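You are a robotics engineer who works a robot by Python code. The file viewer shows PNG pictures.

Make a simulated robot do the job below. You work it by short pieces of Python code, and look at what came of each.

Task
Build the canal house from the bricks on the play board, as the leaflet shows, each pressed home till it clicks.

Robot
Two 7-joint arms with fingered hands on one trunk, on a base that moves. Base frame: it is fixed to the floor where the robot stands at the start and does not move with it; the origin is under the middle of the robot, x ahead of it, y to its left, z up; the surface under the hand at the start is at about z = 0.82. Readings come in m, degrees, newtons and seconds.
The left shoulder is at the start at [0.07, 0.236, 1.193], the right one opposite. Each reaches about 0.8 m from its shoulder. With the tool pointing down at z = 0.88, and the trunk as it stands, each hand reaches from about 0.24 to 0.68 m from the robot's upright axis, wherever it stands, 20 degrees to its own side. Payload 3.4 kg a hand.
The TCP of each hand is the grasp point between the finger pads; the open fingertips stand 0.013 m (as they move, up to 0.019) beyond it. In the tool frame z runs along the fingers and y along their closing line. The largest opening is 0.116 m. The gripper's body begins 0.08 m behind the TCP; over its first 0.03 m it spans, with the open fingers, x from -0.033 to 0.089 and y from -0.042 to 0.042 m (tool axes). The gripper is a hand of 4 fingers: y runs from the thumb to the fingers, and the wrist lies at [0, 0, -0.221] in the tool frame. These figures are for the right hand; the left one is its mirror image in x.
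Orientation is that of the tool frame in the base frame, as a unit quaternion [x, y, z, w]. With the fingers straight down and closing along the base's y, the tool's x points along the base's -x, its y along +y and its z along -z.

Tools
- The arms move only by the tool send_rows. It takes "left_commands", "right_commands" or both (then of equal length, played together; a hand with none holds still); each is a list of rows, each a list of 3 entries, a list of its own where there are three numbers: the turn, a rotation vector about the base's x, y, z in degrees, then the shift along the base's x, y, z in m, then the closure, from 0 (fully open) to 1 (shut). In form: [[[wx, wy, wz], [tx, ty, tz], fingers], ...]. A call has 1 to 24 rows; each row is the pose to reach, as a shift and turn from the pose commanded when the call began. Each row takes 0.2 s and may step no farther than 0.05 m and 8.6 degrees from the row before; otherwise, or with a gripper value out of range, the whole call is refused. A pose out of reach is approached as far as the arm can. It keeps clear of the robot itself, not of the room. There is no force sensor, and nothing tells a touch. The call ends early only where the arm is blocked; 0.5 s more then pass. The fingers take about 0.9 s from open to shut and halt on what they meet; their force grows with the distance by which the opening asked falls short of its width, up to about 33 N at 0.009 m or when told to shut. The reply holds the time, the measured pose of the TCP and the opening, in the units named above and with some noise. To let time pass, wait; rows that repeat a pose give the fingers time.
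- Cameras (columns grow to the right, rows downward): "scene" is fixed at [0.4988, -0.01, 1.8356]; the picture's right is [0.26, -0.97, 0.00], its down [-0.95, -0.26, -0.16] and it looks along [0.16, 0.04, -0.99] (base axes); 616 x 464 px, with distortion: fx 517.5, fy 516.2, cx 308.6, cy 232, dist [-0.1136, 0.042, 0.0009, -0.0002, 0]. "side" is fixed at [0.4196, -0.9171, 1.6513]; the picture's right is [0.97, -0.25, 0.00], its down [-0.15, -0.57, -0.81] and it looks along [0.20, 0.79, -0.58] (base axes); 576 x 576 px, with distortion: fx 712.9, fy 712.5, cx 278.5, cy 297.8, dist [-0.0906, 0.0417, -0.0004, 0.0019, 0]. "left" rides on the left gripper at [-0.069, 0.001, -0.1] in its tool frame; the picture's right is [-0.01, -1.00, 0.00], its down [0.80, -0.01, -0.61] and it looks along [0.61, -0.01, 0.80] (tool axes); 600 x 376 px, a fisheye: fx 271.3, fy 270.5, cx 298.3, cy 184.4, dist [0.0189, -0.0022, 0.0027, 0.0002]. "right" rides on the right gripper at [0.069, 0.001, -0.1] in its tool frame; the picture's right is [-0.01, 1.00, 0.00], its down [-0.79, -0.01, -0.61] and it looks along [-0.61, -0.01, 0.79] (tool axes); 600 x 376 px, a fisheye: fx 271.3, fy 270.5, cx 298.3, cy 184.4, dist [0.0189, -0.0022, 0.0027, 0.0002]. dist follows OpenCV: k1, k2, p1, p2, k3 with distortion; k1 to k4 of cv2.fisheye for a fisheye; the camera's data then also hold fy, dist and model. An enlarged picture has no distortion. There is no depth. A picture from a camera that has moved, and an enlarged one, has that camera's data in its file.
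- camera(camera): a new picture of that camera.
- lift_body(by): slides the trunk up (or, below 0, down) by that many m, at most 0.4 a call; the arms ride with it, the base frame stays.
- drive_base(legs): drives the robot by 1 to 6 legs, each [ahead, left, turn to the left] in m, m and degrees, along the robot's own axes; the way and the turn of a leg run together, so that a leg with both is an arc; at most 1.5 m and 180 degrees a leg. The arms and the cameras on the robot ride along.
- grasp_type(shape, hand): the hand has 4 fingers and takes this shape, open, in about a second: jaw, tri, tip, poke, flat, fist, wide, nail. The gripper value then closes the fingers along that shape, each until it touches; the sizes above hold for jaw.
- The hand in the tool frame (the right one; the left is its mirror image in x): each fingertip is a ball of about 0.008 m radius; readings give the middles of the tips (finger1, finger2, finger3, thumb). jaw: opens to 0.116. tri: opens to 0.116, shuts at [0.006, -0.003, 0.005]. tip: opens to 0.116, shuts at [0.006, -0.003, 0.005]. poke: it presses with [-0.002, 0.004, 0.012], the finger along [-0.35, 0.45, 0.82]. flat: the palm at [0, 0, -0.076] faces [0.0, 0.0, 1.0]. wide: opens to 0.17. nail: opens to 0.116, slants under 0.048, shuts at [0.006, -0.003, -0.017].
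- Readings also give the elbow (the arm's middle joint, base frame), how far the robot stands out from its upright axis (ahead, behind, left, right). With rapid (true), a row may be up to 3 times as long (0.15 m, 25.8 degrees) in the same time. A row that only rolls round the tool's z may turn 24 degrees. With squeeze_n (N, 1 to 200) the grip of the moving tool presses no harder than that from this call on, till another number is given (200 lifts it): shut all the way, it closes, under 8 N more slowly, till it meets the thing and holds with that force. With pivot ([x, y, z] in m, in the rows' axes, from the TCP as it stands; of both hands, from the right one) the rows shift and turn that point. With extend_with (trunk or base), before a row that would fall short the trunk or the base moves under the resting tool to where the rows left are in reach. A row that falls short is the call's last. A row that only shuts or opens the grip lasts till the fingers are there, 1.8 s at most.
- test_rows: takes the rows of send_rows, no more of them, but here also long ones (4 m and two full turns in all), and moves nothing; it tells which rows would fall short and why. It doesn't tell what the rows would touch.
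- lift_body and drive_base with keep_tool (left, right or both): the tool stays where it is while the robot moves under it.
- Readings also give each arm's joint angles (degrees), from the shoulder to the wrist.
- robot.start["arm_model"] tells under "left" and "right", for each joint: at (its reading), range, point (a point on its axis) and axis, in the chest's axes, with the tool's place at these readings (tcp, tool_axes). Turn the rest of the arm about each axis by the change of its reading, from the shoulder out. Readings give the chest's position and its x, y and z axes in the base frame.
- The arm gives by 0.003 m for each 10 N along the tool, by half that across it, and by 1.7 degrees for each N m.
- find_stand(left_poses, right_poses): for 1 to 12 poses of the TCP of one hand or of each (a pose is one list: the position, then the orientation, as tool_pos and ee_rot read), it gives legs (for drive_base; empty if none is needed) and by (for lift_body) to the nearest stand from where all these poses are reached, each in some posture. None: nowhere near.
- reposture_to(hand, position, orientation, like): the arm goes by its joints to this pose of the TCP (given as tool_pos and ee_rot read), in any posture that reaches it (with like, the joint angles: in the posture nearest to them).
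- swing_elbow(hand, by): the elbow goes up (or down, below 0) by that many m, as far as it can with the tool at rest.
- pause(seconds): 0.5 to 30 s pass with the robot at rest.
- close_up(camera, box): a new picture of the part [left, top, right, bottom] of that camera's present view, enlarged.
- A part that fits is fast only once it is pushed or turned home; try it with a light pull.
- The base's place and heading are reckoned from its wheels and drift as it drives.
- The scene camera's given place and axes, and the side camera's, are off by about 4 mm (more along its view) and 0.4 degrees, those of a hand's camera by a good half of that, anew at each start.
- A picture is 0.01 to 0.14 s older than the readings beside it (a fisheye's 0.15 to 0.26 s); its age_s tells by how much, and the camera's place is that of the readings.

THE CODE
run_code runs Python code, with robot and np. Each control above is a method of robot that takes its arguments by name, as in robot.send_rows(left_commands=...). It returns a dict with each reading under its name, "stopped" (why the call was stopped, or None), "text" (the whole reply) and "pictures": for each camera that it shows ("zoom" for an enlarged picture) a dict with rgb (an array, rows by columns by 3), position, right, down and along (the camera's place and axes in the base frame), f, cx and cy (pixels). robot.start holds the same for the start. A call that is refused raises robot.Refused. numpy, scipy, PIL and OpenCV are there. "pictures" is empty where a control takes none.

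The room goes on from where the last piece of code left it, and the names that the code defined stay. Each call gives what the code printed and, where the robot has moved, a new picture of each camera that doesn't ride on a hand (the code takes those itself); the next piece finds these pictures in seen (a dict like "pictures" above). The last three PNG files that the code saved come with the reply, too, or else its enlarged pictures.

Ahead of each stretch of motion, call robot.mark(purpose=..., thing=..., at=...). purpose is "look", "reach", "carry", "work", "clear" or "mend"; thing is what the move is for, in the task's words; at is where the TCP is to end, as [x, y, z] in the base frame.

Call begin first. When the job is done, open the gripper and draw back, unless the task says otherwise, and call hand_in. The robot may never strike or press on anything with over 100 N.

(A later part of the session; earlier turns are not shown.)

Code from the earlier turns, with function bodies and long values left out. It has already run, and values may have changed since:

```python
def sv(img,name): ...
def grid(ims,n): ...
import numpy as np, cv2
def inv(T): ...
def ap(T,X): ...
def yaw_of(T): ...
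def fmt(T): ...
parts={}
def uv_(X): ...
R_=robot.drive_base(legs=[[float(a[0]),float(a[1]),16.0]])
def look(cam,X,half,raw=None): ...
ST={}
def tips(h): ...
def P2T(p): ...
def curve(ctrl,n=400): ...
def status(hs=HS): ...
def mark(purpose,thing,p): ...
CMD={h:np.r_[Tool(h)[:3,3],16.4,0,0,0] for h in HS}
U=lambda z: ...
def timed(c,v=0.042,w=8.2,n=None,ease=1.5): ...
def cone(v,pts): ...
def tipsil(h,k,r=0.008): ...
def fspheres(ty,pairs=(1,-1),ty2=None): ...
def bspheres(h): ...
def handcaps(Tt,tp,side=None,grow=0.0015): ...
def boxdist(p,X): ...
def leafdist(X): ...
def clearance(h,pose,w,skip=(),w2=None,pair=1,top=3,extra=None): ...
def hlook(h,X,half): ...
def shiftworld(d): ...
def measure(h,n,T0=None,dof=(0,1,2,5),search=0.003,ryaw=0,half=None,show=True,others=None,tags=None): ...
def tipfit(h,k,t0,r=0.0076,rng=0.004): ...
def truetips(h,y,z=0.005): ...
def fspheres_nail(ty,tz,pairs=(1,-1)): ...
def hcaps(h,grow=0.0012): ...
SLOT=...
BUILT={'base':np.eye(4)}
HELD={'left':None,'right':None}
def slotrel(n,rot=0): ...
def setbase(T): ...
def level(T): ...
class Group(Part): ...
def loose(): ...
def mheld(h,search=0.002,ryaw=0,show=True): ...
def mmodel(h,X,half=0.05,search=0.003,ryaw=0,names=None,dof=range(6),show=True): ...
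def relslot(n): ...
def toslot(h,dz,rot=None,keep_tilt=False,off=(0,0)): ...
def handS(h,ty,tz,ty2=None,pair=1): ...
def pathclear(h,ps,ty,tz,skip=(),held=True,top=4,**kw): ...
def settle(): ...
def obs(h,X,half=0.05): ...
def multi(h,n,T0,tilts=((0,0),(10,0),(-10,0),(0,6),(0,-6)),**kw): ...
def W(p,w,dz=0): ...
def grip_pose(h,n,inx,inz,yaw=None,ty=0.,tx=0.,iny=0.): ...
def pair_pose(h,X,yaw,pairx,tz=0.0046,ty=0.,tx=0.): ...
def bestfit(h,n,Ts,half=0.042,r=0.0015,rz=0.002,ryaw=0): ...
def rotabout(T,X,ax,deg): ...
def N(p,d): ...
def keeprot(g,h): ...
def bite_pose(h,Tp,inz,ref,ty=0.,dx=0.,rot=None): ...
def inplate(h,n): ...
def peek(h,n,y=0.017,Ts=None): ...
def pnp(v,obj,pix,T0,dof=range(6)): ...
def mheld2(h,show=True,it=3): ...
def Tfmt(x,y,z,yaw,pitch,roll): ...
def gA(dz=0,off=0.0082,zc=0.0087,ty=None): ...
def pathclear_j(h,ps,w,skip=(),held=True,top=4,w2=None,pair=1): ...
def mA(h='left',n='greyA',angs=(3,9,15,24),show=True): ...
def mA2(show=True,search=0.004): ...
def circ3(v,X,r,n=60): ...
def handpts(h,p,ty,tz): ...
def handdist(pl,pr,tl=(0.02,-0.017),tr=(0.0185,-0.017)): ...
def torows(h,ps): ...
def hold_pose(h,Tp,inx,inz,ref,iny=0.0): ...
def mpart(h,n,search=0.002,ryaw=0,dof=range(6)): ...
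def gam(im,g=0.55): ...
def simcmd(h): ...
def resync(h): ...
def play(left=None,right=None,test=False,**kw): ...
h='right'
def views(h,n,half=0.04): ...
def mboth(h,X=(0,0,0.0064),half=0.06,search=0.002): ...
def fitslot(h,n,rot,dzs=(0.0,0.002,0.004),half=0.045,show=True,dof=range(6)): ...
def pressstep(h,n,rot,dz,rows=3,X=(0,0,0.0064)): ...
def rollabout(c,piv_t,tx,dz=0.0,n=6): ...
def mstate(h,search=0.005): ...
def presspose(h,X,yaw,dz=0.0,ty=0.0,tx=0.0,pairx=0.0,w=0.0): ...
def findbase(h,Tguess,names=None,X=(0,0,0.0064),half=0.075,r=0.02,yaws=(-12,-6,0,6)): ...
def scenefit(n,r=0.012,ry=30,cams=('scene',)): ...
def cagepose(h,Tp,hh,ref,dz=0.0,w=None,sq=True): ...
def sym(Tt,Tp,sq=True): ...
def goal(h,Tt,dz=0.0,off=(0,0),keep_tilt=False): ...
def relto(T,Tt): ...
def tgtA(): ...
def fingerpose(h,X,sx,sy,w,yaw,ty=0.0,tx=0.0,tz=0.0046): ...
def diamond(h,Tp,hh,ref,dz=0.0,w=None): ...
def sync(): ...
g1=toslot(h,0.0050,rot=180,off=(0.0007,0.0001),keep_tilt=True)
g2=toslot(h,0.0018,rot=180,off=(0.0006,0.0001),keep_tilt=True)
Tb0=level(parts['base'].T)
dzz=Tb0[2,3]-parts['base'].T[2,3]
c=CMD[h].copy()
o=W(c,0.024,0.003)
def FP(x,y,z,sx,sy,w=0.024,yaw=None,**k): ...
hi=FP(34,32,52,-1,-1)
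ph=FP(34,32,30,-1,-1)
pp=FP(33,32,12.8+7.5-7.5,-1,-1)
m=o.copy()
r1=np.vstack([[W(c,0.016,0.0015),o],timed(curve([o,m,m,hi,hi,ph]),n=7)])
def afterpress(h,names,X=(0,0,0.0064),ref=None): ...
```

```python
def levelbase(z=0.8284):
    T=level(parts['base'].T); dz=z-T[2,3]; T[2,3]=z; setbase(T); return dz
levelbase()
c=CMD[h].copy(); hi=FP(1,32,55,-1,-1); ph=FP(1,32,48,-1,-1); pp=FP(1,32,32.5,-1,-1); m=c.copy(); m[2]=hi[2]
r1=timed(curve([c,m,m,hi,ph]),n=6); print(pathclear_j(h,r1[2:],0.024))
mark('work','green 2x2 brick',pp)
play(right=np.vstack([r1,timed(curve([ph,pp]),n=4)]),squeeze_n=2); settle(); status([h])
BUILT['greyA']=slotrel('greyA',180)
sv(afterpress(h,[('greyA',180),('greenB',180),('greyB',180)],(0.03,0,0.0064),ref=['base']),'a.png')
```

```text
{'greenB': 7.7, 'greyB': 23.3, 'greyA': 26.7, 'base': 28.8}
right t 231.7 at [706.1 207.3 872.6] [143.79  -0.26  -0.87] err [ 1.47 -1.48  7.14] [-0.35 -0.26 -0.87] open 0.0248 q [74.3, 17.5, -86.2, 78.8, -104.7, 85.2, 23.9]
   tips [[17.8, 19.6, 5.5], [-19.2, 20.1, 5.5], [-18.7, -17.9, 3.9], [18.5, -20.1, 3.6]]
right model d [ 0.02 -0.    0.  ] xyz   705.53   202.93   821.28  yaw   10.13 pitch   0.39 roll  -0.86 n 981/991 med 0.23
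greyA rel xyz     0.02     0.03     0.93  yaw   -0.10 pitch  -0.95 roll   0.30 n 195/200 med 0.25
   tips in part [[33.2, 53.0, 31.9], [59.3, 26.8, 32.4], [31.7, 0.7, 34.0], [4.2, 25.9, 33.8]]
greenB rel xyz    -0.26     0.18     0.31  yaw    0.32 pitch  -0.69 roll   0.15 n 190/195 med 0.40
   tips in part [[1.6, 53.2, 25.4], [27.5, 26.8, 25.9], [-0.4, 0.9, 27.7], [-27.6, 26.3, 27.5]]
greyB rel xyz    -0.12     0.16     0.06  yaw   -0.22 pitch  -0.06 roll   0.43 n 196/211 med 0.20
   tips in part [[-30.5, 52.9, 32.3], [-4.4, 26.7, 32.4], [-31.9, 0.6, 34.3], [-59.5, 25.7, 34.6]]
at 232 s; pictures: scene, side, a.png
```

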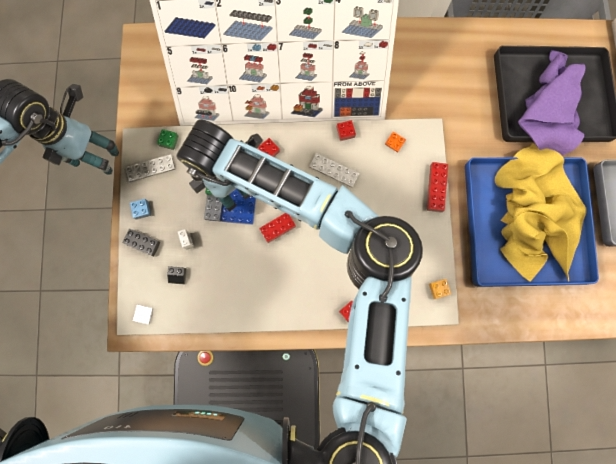

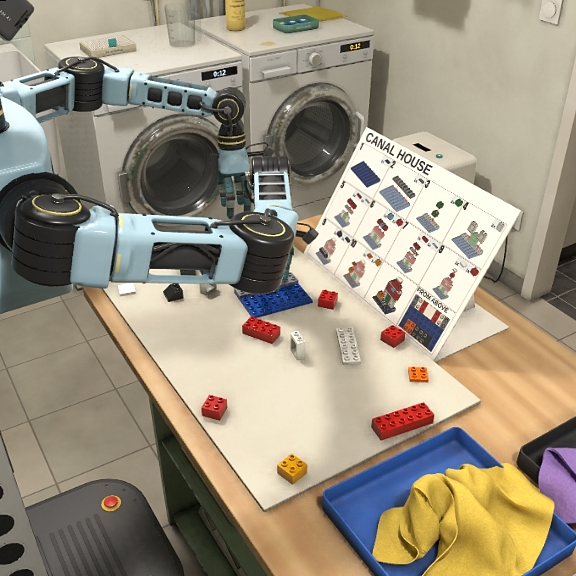

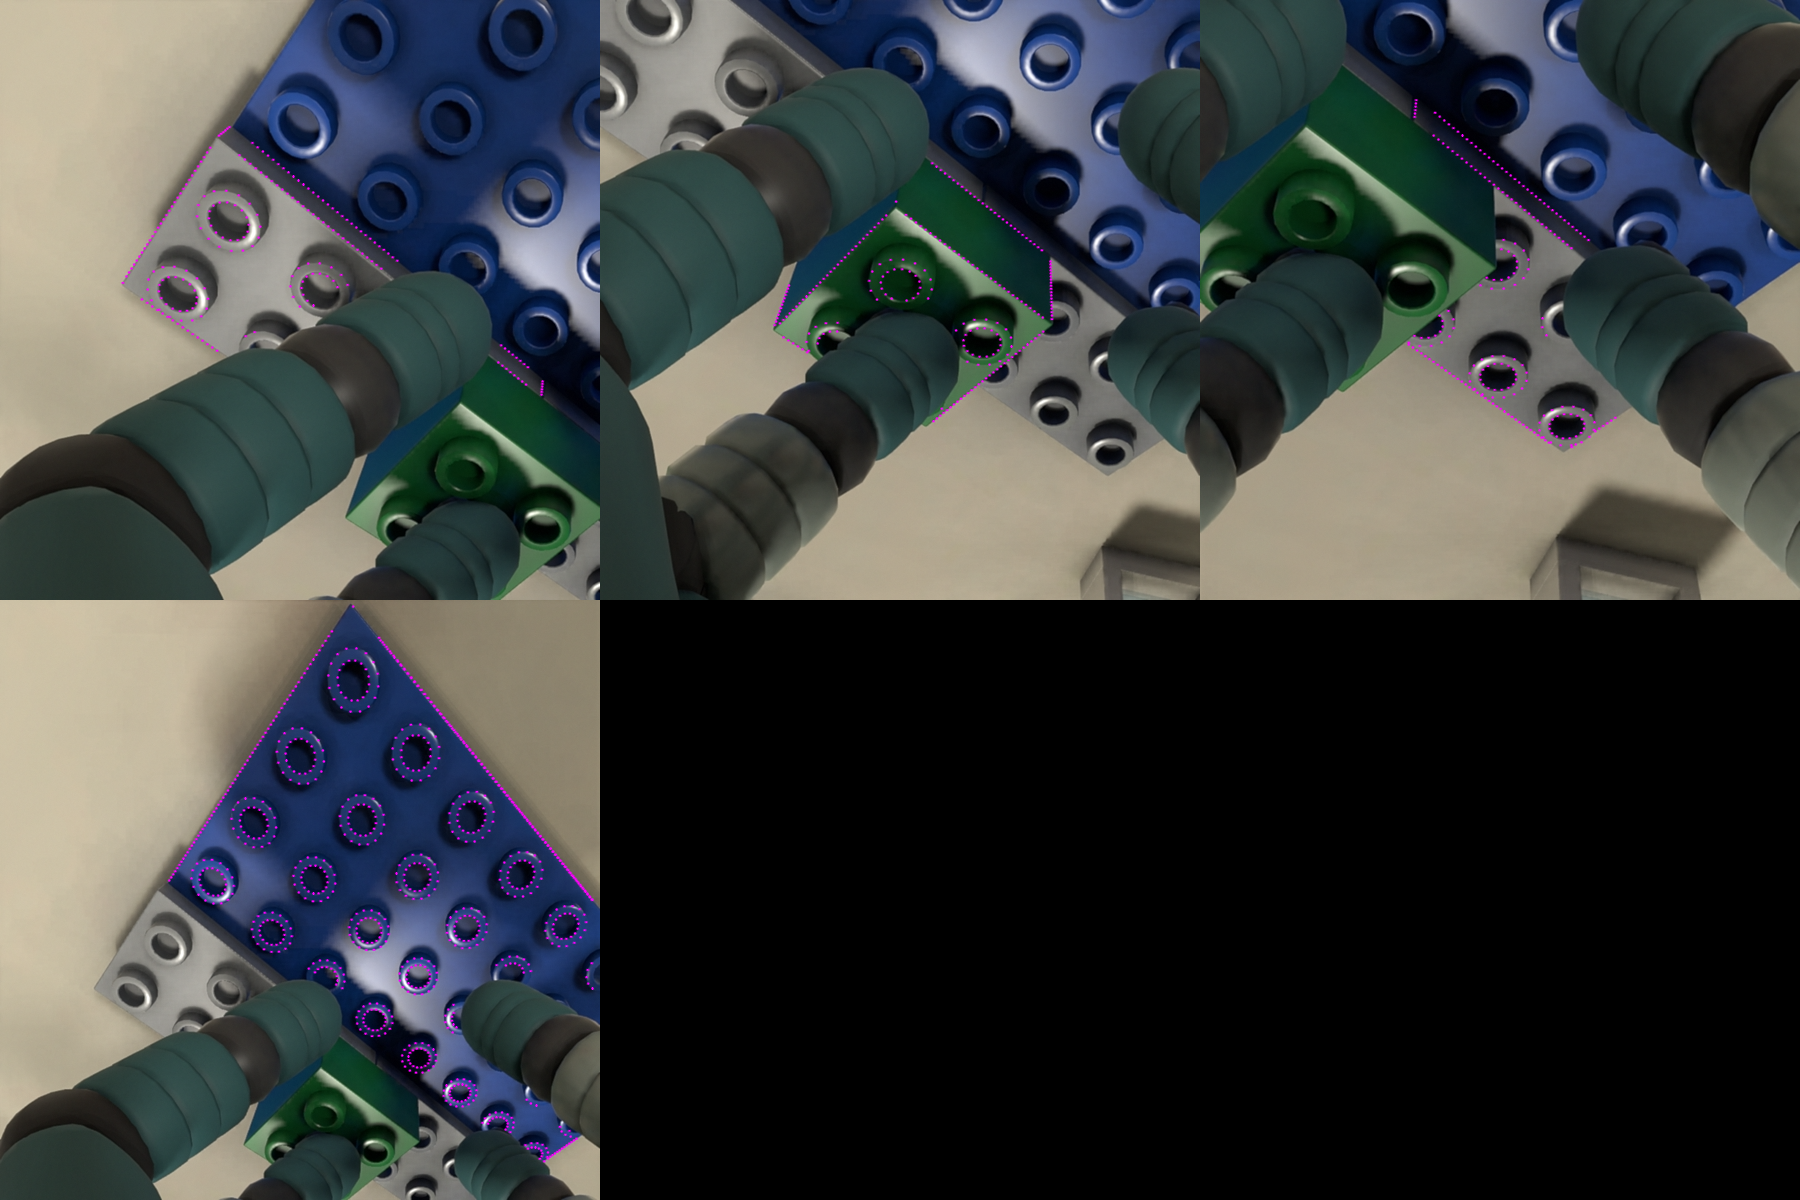

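```python
BUILT['greenB']=slotrel('greenB',180); levelbase()
im1=scenefit('greenA',0.004,6,('scene','side')); 
for n in('whiteA','lblue','black','slope','winA','tile'): print(n,fmt(parts[n].T))
T=parts['greenA'].T
def reach(h,ps):
    return robot.test_rows(**{h+'_commands':torows(h,np.array(ps,float))})['text'].split('\n')[0][:230]
for ref in(45,-45):
    g=diamond('left',T,0.012,ref,w=0.024); gh=diamond('left',T,0.012,ref,0.03,w=0.024)
    print(ref,np.round(g,4),pathclear_j('left',[g],0.024),reach('left',[gh,g]))
print(fmt(parts['winB'].T))
v=look('side',parts['winB'].T[:3,3]+[0,0,0.02],0.035); v2=look('side',parts['winA'].T[:3,3]+[0,0,0.02],0.035)
sv(grid([cv2.resize(v.rgb,(600,600)),cv2.resize(v2.rgb,(600,600))],2),'a.png')
```

```text
greenA xyz   773.67   361.14   828.00  yaw  -89.70 pitch   0.00 roll   0.00 {'n': 359, 'nvis': 636, 'med': 0.13460075330786714} d [-2.1  0.1  0. ]
whiteA xyz   710.46   378.76   826.61  yaw  -58.72 pitch   0.00 roll   0.00
lblue xyz   622.37   368.85   828.70  yaw  -60.02 pitch   0.00 roll   0.00
black xyz   559.31   345.78   828.70  yaw  -97.33 pitch   0.00 roll   0.00
slope xyz   516.41   259.79   828.70  yaw -169.14 pitch   0.00 roll   0.00
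winA xyz   587.09   259.12   828.80  yaw -144.70 pitch   0.00 roll   0.00
tile xyz   427.34   301.75   828.70  yaw  -86.96 pitch   0.00 roll   0.00
45 [ 0.7737  0.3611  0.8448 45.2951  0.      0.      0.7931] {'whiteA': 1.1, 'board': 2.3, 'greenA': 3.9, 'leaflet': 5.9} every row is in reach
-45 [  0.7737   0.3611   0.8448 -44.7049   0.       0.       0.7931] {'whiteA': 0.6, 'board': 2.3, 'greenA': 3.9, 'leaflet': 6.2} every row is in reach
xyz   707.10    25.76   828.70  yaw  -82.63 pitch   0.00 roll   0.00
at 232 s; pictures: scene, side, a.png
```

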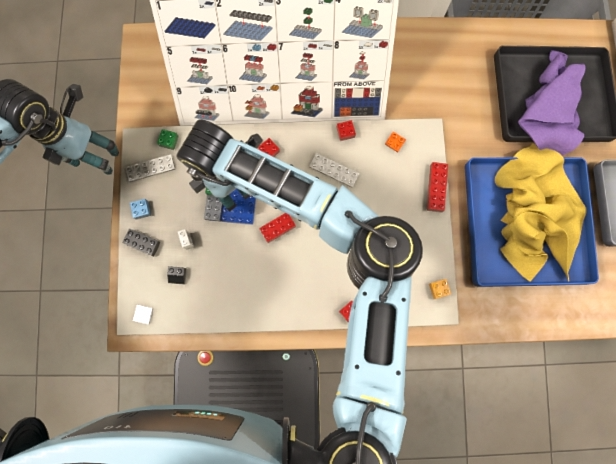

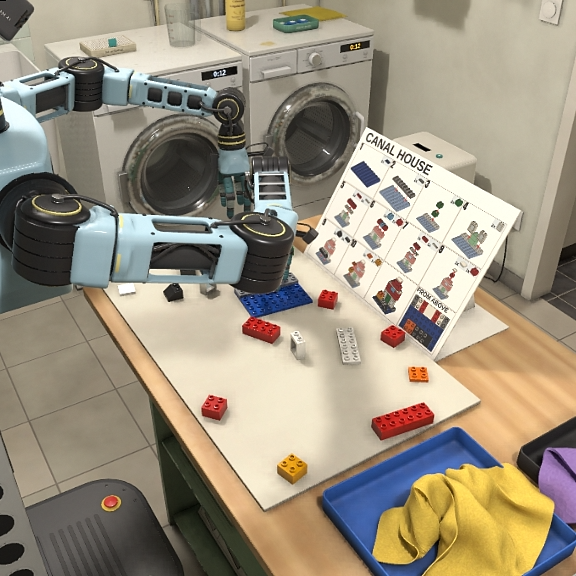

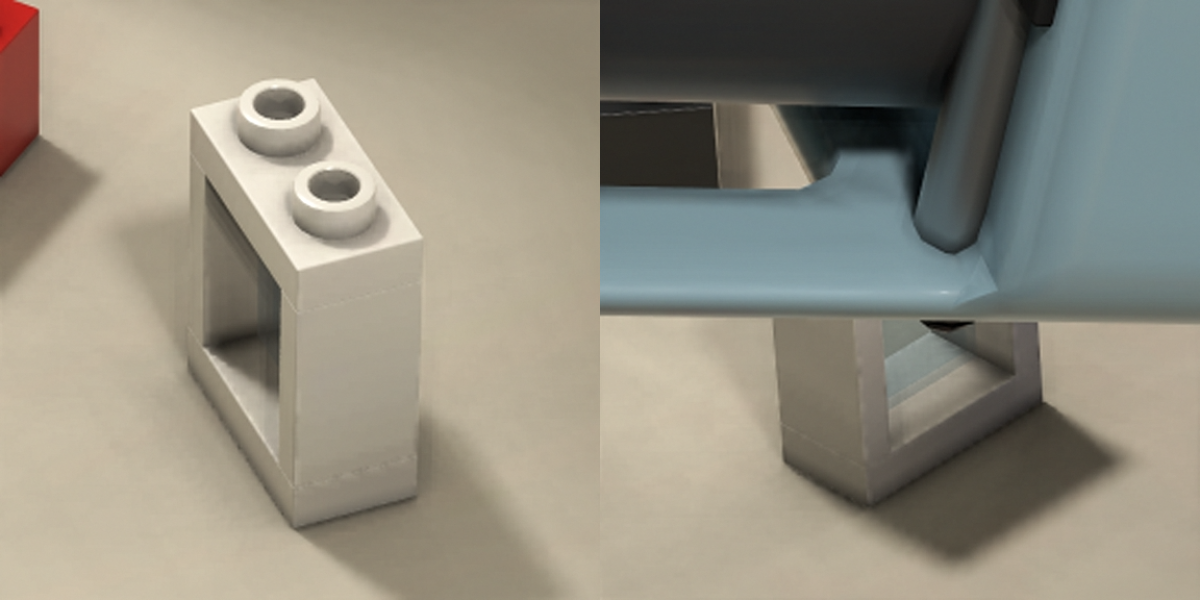

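```python
import inspect
names=[k for k,v in globals().items() if inspect.isfunction(v)]
a=robot.camera(camera='scene')['pictures']['scene']['rgb']; b=robot.camera(camera='side')['pictures']['side']['rgb']
v=look('scene',np.array([0.66,0.27,0.83]),0.22); print(v.rgb.shape)
sv(grid([cv2.resize(a,(924,696)),cv2.resize(b,(696,696))],2),'a.png')
sv(gam(v.rgb,0.7),'b.png')
for n,p in parts.items(): print(n,p.nx,p.ny,p.h,p.dims().round(4) if hasattr(p.dims(),'round') else p.dims(),fmt(p.T), np.round(uv_(p.T[:3,3])*1000))
print(SLOT)
print([k for k in dir(parts['winA']) if not k.startswith('__')])
```

```text
(462, 616, 3)
base 8 6 1 (np.float64(0.1273973411104681), np.float64(0.09539734111046812), np.float64(0.0063093031464910776)) xyz   705.53   202.93   828.40  yaw   10.13 pitch   0.00 roll   0.00 [734.  13. 828.]
greenA 2 2 3 (np.float64(0.03139734111046811), np.float64(0.03139734111046811), np.float64(0.018927909439473232)) xyz   773.67   361.14   828.00  yaw  -89.70 pitch   0.00 roll   0.00 [841. 149. 828.]
whiteA 6 2 1 (np.float64(0.09539734111046812), np.float64(0.03139734111046811), np.float64(0.0063093031464910776)) xyz   710.46   378.76   826.61  yaw  -58.72 pitch   0.00 roll   0.00 [784. 182. 827.]
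lblue 2 2 3 (np.float64(0.03139734111046811), np.float64(0.03139734111046811), np.float64(0.018927909439473232)) xyz   622.37   368.85   828.70  yaw  -60.02 pitch   0.00 roll   0.00 [697. 195. 829.]
black 4 2 3 (np.float64(0.06339734111046812), np.float64(0.03139734111046811), np.float64(0.018927909439473232)) xyz   559.31   345.78   828.70  yaw  -97.33 pitch   0.00 roll   0.00 [630. 189. 829.]
winA 2 1 6 (np.float64(0.03139734111046811), np.float64(0.015397341110468112), np.float64(0.037855818878946464)) xyz   587.09   259.12   828.80  yaw -144.70 pitch   0.00 roll   0.00 [634.  98. 829.]
greyA 4 2 1 (np.float64(0.06339734111046812), np.float64(0.03139734111046811), np.float64(0.0063093031464910776)) xyz   731.40   240.06   834.80  yaw -169.87 pitch   0.00 roll   0.00 [769.  43. 835.]
slope 2 2 3 (np.float64(0.03139734111046811), np.float64(0.03139734111046811), np.float64(0.018927909439473232)) xyz   516.41   259.79   828.70  yaw -169.14 pitch   0.00 roll   0.00 [566. 117. 829.]
tile 2 2 1 (np.float64(0.03139734111046811), np.float64(0.03139734111046811), np.float64(0.0063093031464910776)) xyz   427.34   301.75   828.70  yaw  -86.96 pitch   0.00 roll   0.00 [491. 181. 829.]
redA 2 2 3 (np.float64(0.03139734111046811), np.float64(0.03139734111046811), np.float64(0.018927909439473232)) xyz   805.82   157.89   828.00  yaw  -33.89 pitch   0.00 roll   0.00 [819. -56. 828.]
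red4 4 2 3 (np.float64(0.06339734111046812), np.float64(0.03139734111046811), np.float64(0.018927909439473232)) xyz   657.87    97.17   828.70  yaw  -43.68 pitch   0.00 roll   0.00 [661. -76. 829.]
winB 2 1 6 (np.float64(0.03139734111046811), np.float64(0.015397341110468112), np.float64(0.037855818878946464)) xyz   707.10    25.76   828.70  yaw  -82.63 pitch   0.00 roll   0.00 [ 690. -158.  829.]
whiteB 6 2 1 (np.float64(0.09539734111046812), np.float64(0.03139734111046811), np.float64(0.0063093031464910776)) xyz   800.40    20.87   828.70  yaw -101.17 pitch   0.00 roll   0.00 [ 779. -187.  829.]
redB 2 2 3 (np.float64(0.03139734111046811), np.float64(0.03139734111046811), np.float64(0.018927909439473232)) xyz   885.44    18.70   828.70  yaw  -61.05 pitch   0.00 roll   0.00 [ 860. -211.  829.]
orange 2 2 1 (np.float64(0.03139734111046811), np.float64(0.03139734111046811), np.float64(0.0063093031464910776)) xyz   891.38   -83.76   828.70  yaw -108.32 pitch   0.00 roll   0.00 [ 839. -312.  829.]
red6 6 2 3 (np.float64(0.09539734111046812), np.float64(0.03139734111046811), np.float64(0.018927909439473232)) xyz   819.80  -186.00   828.70  yaw -171.75 pitch   0.00 roll   0.00 [ 744. -392.  829.]
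greenB 2 2 3 (np.float64(0.03139734111046811), np.float64(0.03139734111046811), np.float64(0.018927909439473232)) xyz   699.90   234.43   841.20  yaw -169.87 pitch   0.00 roll   0.00 [737.  45. 841.]
greyB 4 2 1 (np.float64(0.06339734111046812), np.float64(0.03139734111046811), np.float64(0.0063093031464910776)) xyz   668.40   228.80   834.80  yaw -169.87 pitch   0.00 roll   0.00 [705.  48. 835.]
yellow 2 2 3 (np.float64(0.03139734111046811), np.float64(0.03139734111046811), np.float64(0.018927909439473232)) xyz   624.39  -235.71   828.70  yaw  -58.49 pitch   0.00 roll   0.00 [ 542. -389.  829.]
redC 2 2 3 (np.float64(0.03139734111046811), np.float64(0.03139734111046811), np.float64(0.018927909439473232)) xyz   537.14   -80.58   828.70  yaw -123.69 pitch   0.00 roll   0.00 [ 498. -217.  829.]
{'greyA': (2, 2, 1), 'greyB': (-2, 2, 1), 'greenB': (0, 2, 2), 'greenA': (0, 2, 5), 'winA': (2, 1.5, 2), 'winB': (-2, 1.5, 2), 'whiteA': (0, 2, 8), 'red6': (0, 2, 9), 'redC': (-2, 2, 12), 'lblue': (0, 2, 12), 'redA': (2, 2, 12), 'whiteB': (0, 2, 15), 'red4': (0, 2, 16), 'redB': (0, 2, 19), 'tile': (0, 2, 22), 'black': (-1, -2, 1), 'slope': (2, -2, 1), 'yellow': (-2, -2, 4), 'orange': (-2, -2, 7)}
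['T', 'dims', 'h', 'hides', 'kind', 'name', 'nx', 'ny', 'samples', 'segs', 'studs']
at 232 s; pictures: a.png, b.png
```

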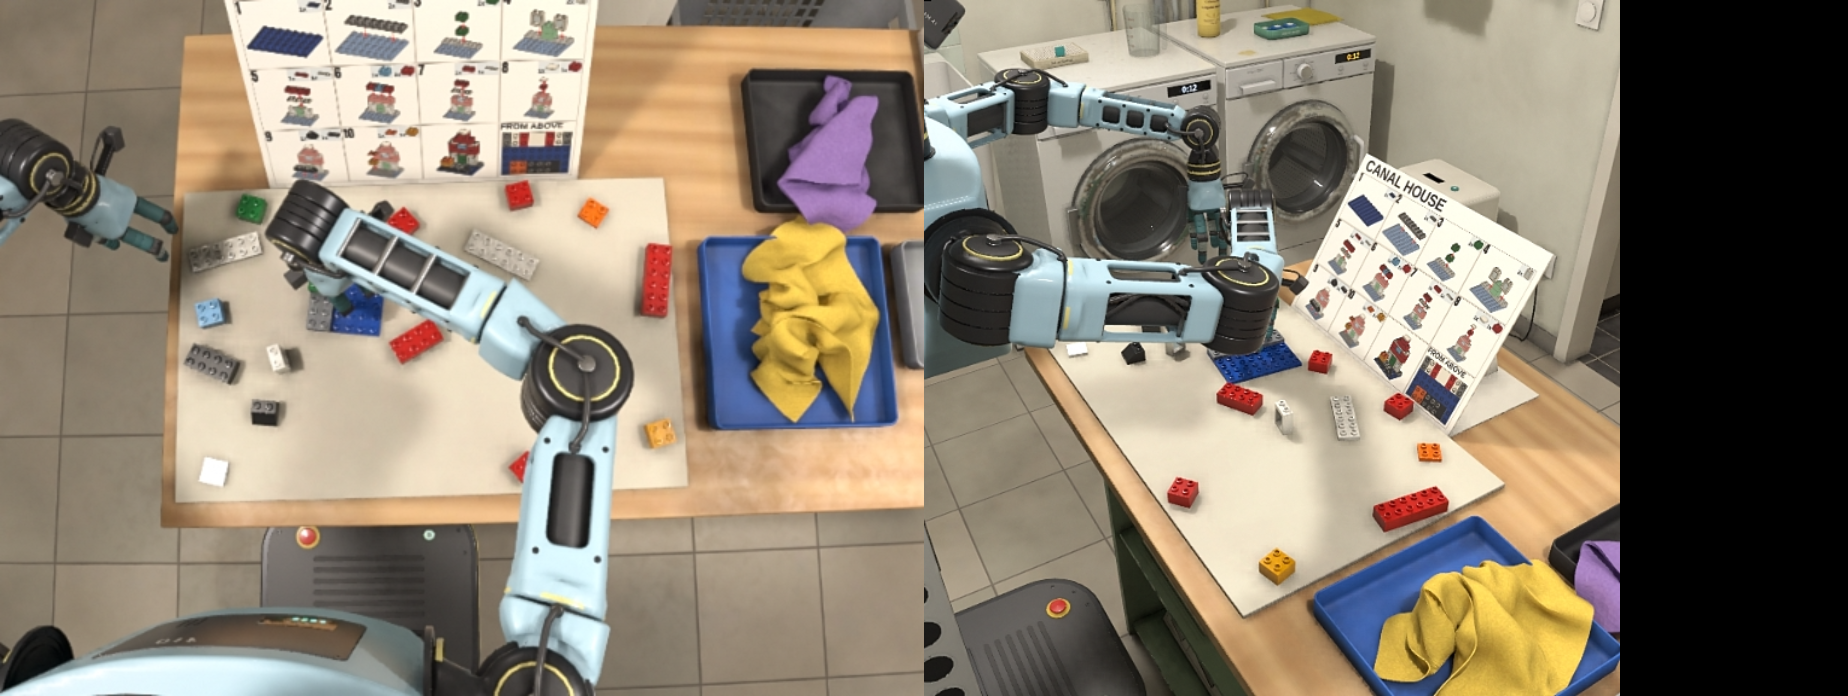

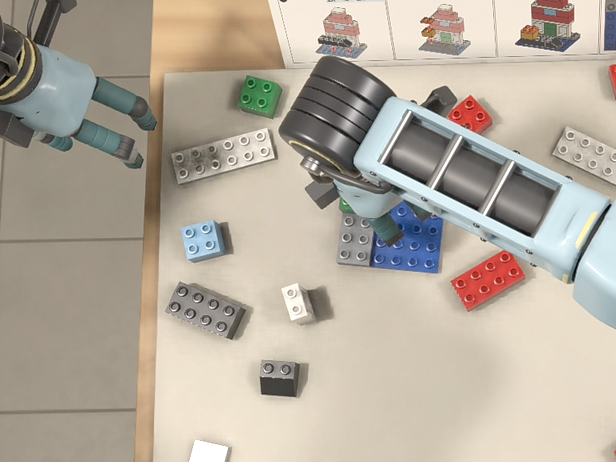

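```python
def zz(cam,box): return robot.close_up(camera=cam,box=box)['pictures']['zoom']['rgb']
sv(grid([zz('scene',[155,0,280,65]),zz('scene',[275,0,400,65]),zz('scene',[160,40,285,125]),zz('scene',[275,40,400,125])],2),'a.png')
sv(grid([zz('side',[400,150,500,250]),zz('side',[430,200,530,300]),zz('side',[310,200,410,300]),zz('side',[370,260,470,360])],2),'b.png')
```

```text
at 232 s; pictures: a.png, b.png
```

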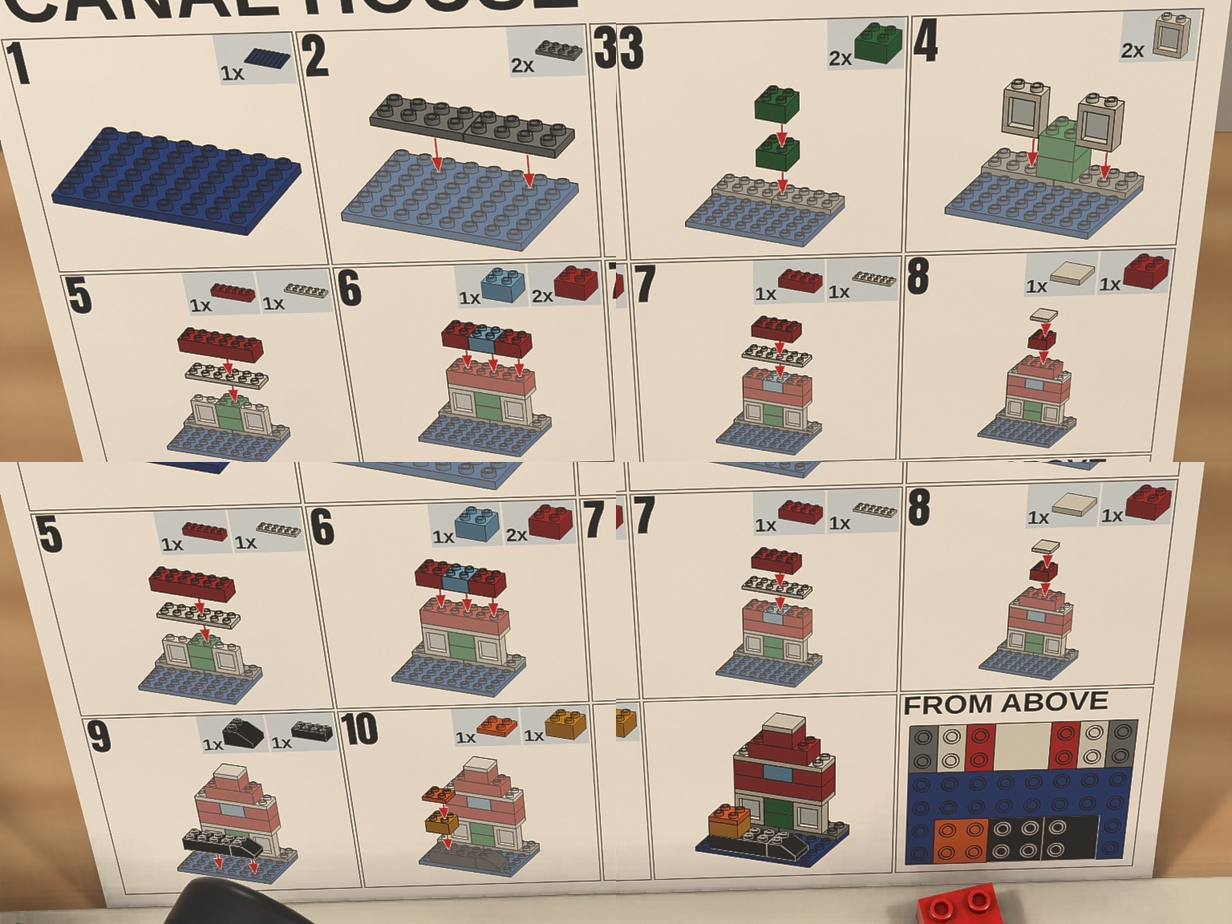

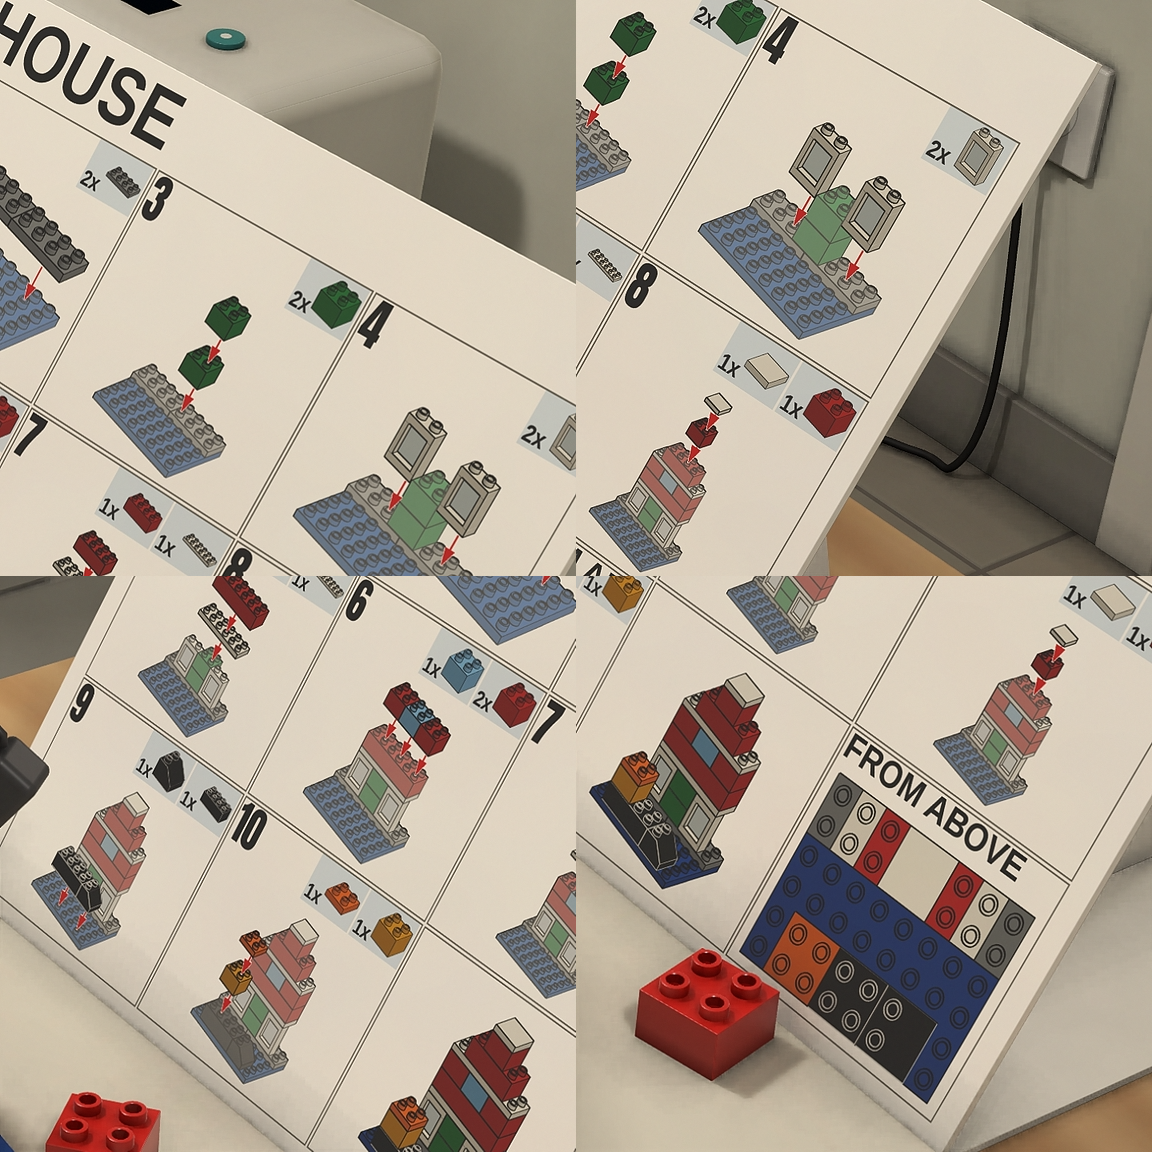

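```python
h='right'
p=CMD[h].copy(); p[2]=0.884
mark('clear','lower green brick',p)
r=play(right=timed(curve([CMD[h],p]),n=3)); settle(); status([h])
img=afterpress(h,[('greyA',180),('greenB',180)],ref=['base'])
sv(img,'a.png')
```

```text
right t 233.4 at [704.6 207.4 883.1] [ 1.4382e+02  1.3000e-01 -7.0000e-02] err [-0.02 -1.34 -0.86] [-0.33  0.13 -0.07] open 0.0247 q [75.5, 17.5, -85.8, 79.6, -103.9, 87.2, 24.5]
   tips [[17.8, 19.6, 5.5], [-19.2, 20.1, 5.5], [-19.1, -19.9, 5.0], [18.5, -20.1, 3.6]]
right model d [-0.02  0.01 -0.  ] xyz   706.88   206.03   828.87  yaw    9.86 pitch   0.03 roll   0.10 n 1084/1094 med 0.24
greyA rel xyz     0.09     0.11     0.58  yaw   -0.18 pitch  -1.22 roll   0.12 n 226/230 med 0.26
   tips in part [[34.3, 55.4, 43.5], [60.6, 29.3, 44.0], [32.0, 1.4, 43.8], [5.5, 28.1, 44.7]]
greenB rel xyz    -0.30     0.20     0.17  yaw    0.10 pitch  -0.53 roll   0.03 n 180/185 med 0.42
   tips in part [[2.8, 55.4, 36.8], [28.9, 29.3, 36.9], [0.2, 1.4, 37.1], [-26.2, 28.3, 38.3]]
at 233 s; pictures: scene, side, a.png
```

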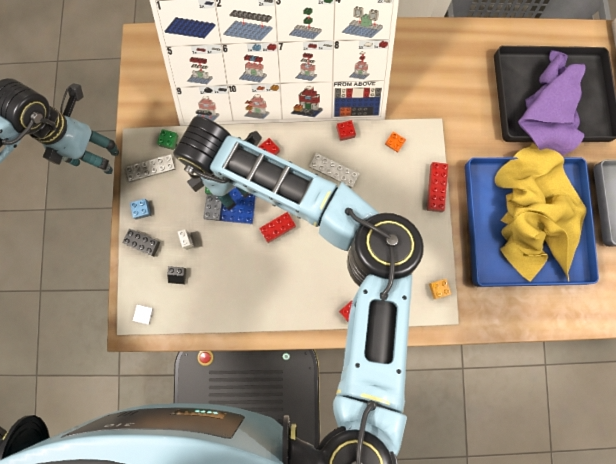

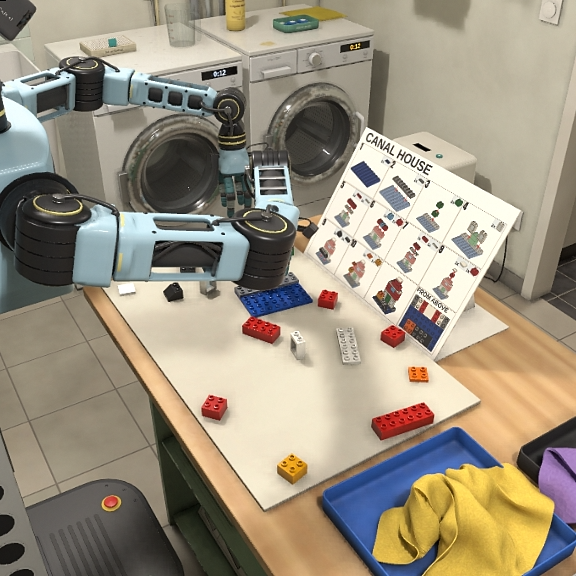

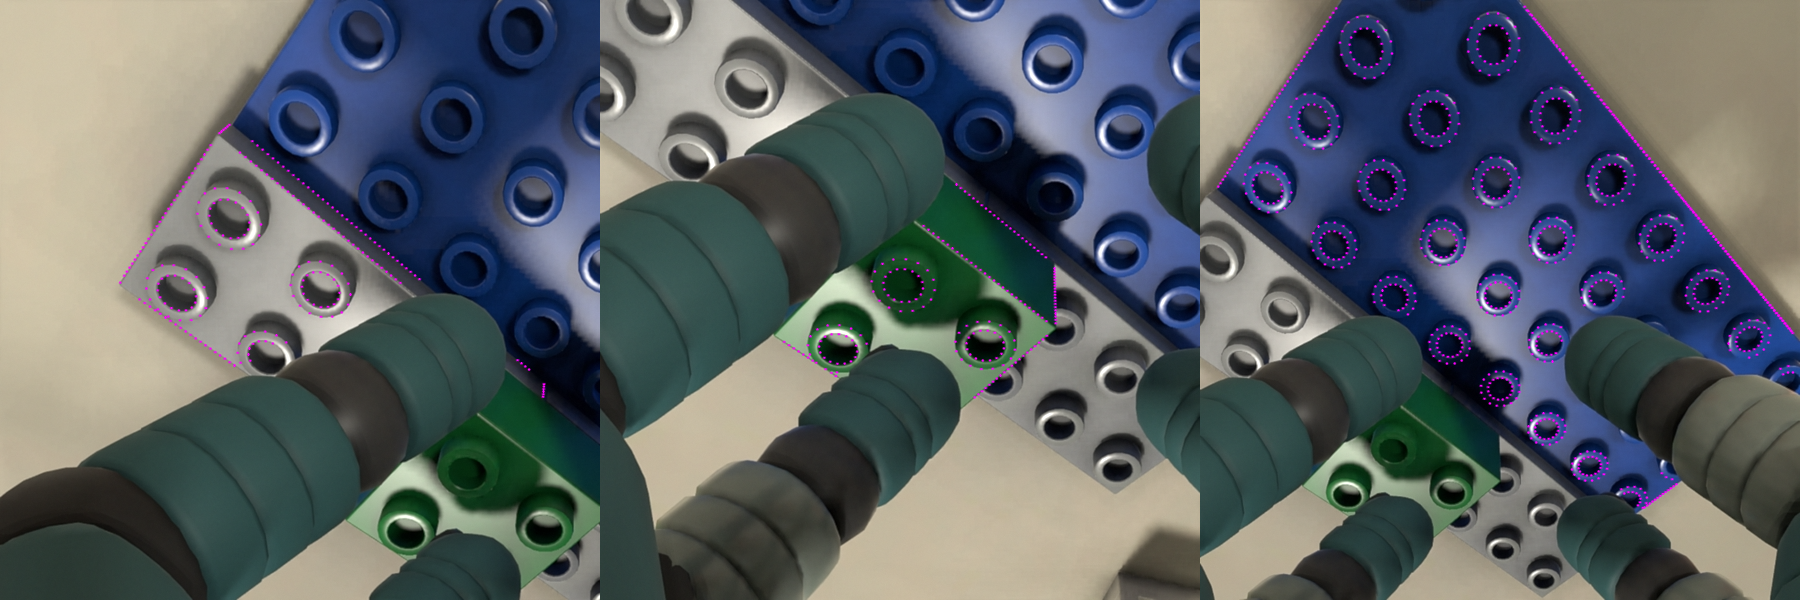

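```python
print(simcmd('right')[0]*1000)
h='right'
levelbase()
a=FP(48,32,30,-1,-1); b=FP(48,32,14.5,-1,-1); m=CMD[h].copy(); m[:2]=a[:2]
path=timed(curve([CMD[h],m,a]))
print(len(path),pathclear_j(h,path,0.024,top=5)); print(pathclear_j(h,FP(48,32,20.3,-1,-1),0.024,top=5)); print(reach(h,[a,b]))
print(path.round(4))
```

```text
[ 0.40360523 -1.92804319  0.15      ]
3 {'greenB': 4.8, 'greyA': 6.0, 'base': 10.8, 'board': 20.5, 'greyB': 20.7}
{'greyA': -0.9, 'base': 1.2, 'greenB': 4.8, 'board': 10.8, 'greyB': 16.3}
every row is in reach
[[  0.7175   0.2114   0.8836 144.1455   0.       0.       0.7931]
 [  0.7474   0.2174   0.8744 144.1455   0.       0.       0.7931]
 [  0.7524   0.2184   0.863  144.1455   0.       0.       0.7931]]
at 233 s; pictures: scene, side
```

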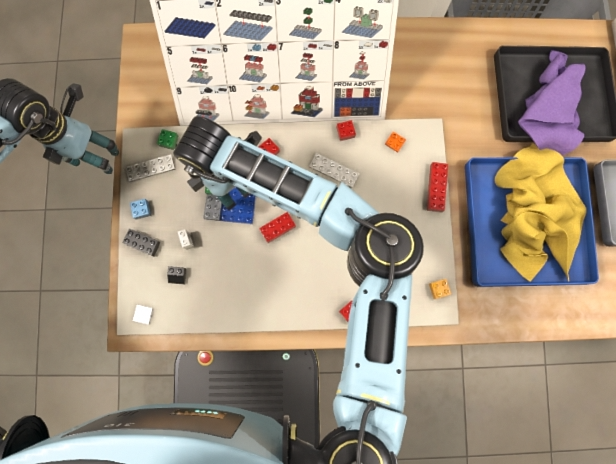

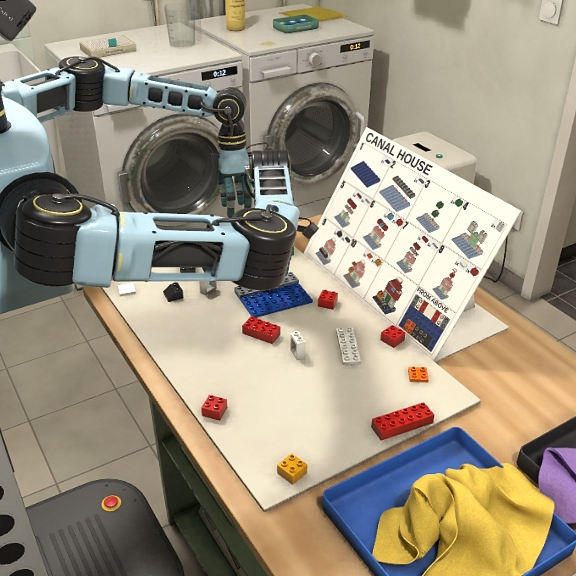

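```python
h='right'
d=np.array([0.0002,-0.0016,0]); CMD[h][:3]+=d; T=parts['base'].T.copy(); T[:3,3]+=d; setbase(T)
a=FP(48,32,26,-1,-1); b=FP(48,32,14.8,-1,-1); m=CMD[h].copy(); m[:2]=a[:2]
mark('work','far grey plate',b)
path=np.vstack([timed(curve([CMD[h],m,a]),n=4),timed(curve([a,b]),n=3,ease=0.5)])
r=play(right=path); settle(); status([h])
img=afterpress(h,[('greyA',180),('greenB',180)],X=(0.02,0,0.0064),ref=['base'])
sv(img,'a.png')
```

```text
right t 235.7 at [755.5 218.5 852.4] [ 1.438e+02 -9.000e-02 -7.600e-01] err [2.96 1.63 4.63] [-0.34 -0.09 -0.76] open 0.025 q [74.0, 9.9, -86.3, 59.6, -104.2, 82.1, 12.7]
   tips [[17.8, 19.6, 5.5], [-19.2, 20.1, 5.5], [-19.0, -19.4, 3.6], [18.5, -20.1, 3.6]]
right model d [-0.02  0.02  0.  ] xyz   705.84   202.59   824.44  yaw    9.99 pitch   0.26 roll  -0.61 n 588/633 med 0.28
greyA rel xyz    -0.16     0.13     0.05  yaw    0.03 pitch   0.48 roll   0.06 n 278/280 med 0.27
   tips in part [[-14.8, 52.8, 11.6], [11.3, 26.6, 11.5], [-17.1, -0.7, 14.0], [-43.8, 25.7, 14.1]]
greenB rel xyz    -0.14     0.06     0.39  yaw    0.21 pitch   0.33 roll  -0.19 n 253/261 med 0.18
   tips in part [[-46.7, 52.9, 4.8], [-20.6, 26.6, 4.9], [-49.2, -0.6, 7.4], [-75.7, 25.9, 7.3]]
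at 236 s; pictures: scene, side, a.png
```

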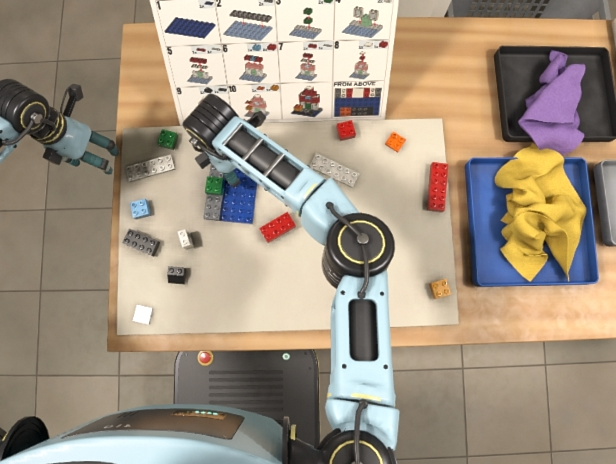

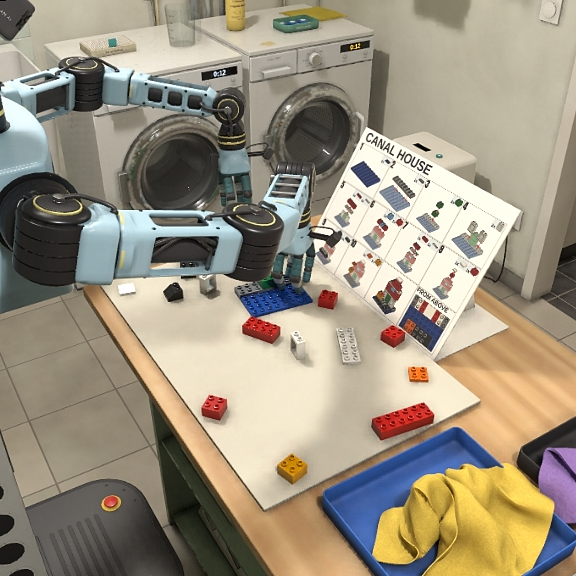

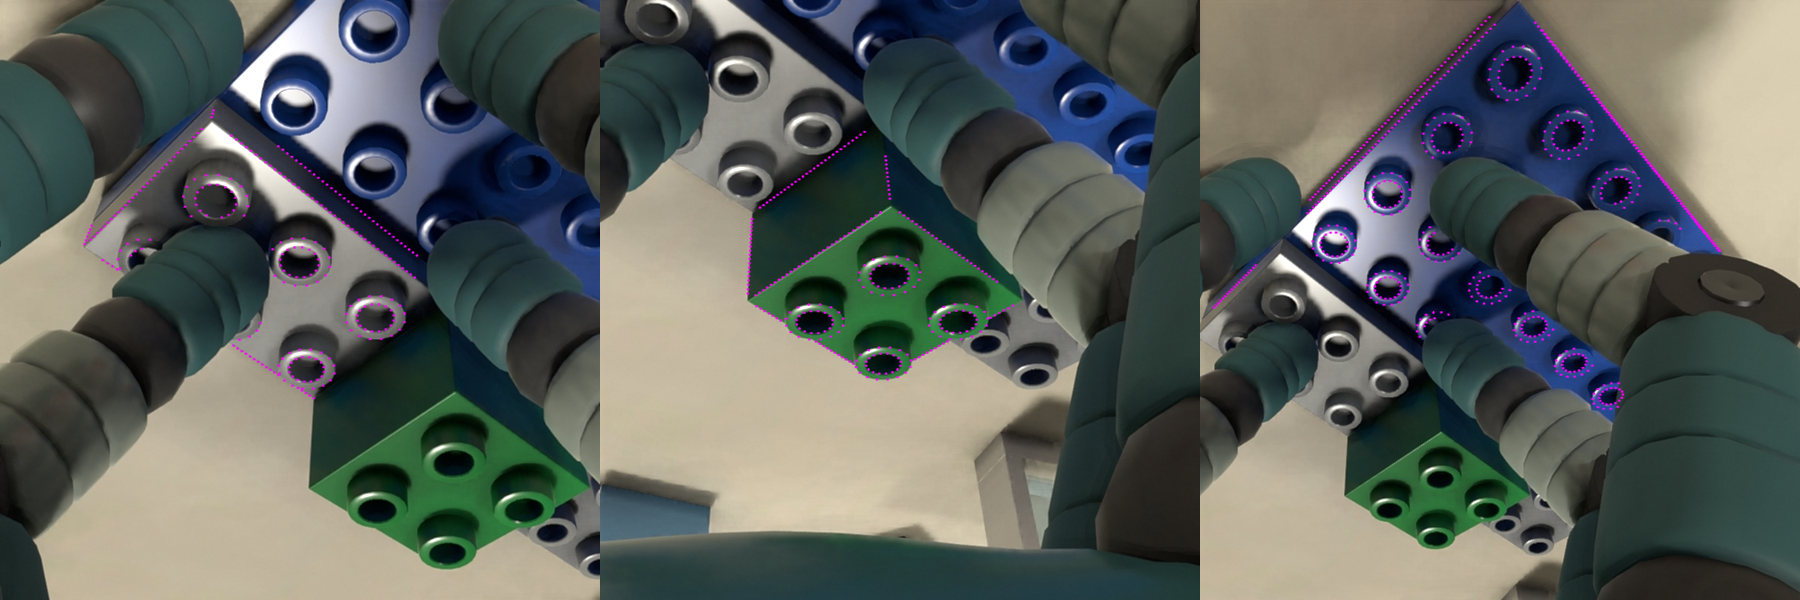

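```python
levelbase(); setbase(parts['base'].T)
ims=[scenefit(n,r=0.004,ry=6) for n in ('greenA','whiteA','winB','red4','winA')]
sv(grid(ims,3),'a.png')
def wingrip(h,n,ref,pairx,hh=0.026,w=0.028,dz=0.0):
    T=parts[n].T; yw=min([(yaw_of(T)+k-ref+180)%360-180+ref for k in(0,180)],key=lambda y:abs(y-ref))
    return W(pair_pose(h,np.r_[T[:2,3],0.8284+hh+dz],yw,pairx),w)
gR=wingrip('right','winB',100,0.019); print(gR.round(4),pathclear_j('right',gR,0.028))
for ref in(45,-45):
    gL=diamond('left',parts['greenA'].T,0.013,ref,w=0.024); print(gL.round(4),pathclear_j('left',gL,0.024))
    Ts=parts['base'].T@slotrel('greenA',0); pl=diamond('left',Ts,0.013,ref+10,w=0.024); print(pl.round(4),reach('left',[W(gL,0.024,0.03),gL,W(gL,0.024,0.05),pl]))
print(reach('right',[W(CMD['right'],0.024,0.05),W(gR,0.028,0.03),gR]))
```

```text
greenA xyz   773.73   361.10   828.00  yaw  -89.75 pitch   0.00 roll   0.00 {'n': 322, 'nvis': 325, 'med': 0.15918547956611914} d [ 0.1 -0.   0. ]
whiteA xyz   708.50   378.87   828.00  yaw  -58.78 pitch   0.00 roll   0.00 {'n': 735, 'nvis': 747, 'med': 0.18044188592650412} d [-2.   0.1  0. ]
winB xyz   703.88    22.08   828.00  yaw  -81.56 pitch   0.00 roll   0.00 {'n': 25, 'nvis': 233, 'med': 0.6072175702727569} d [-3.2 -3.7  0. ]
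red4 xyz   657.98    97.21   828.00  yaw  -43.73 pitch   0.00 roll   0.00 {'n': 546, 'nvis': 549, 'med': 0.22214170748615042} d [0.1 0.  0. ]
winA xyz   587.25   260.38   828.00  yaw -145.40 pitch   0.00 roll   0.00 {'n': 229, 'nvis': 248, 'med': 0.1923563045196625} d [0.2 1.3 0. ]
[7.01100e-01 4.09000e-02 8.59000e-01 9.84421e+01 0.00000e+00 0.00000e+00
 7.58600e-01] {'red4': 4.2, 'winB': 6.3, 'board': 16.5, 'whiteB': 53.3}
[ 0.7737  0.3611  0.8458 45.2472  0.      0.      0.7931] {'whiteA': 2.0, 'board': 3.3, 'greenA': 3.9, 'leaflet': 6.3}
[ 0.7003  0.2341  0.8782 54.9888  0.      0.      0.7931] left hand would fall short: row 4 (row 4: the arm would meet the other arm; short by 0.064 m and 4.0 degrees; the last pose is in reach with the trunk moved by -0.25 m; with extend_with the robot looks for a place from which the r
[  0.7737   0.3611   0.8458 -44.7528   0.       0.       0.7931] {'whiteA': 1.4, 'board': 3.3, 'greenA': 3.9, 'leaflet': 6.6}
[  0.7003   0.2341   0.8782 -35.0112   0.       0.       0.7931] left hand would fall short: row 4 (row 4: the arm would meet the other arm; short by 0.066 m and 4.0 degrees; the last pose is in reach with the trunk moved by -0.25 m; with extend_with the robot looks for a place from which the r
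every row is in reach
at 236 s; pictures: scene, side, a.png
```

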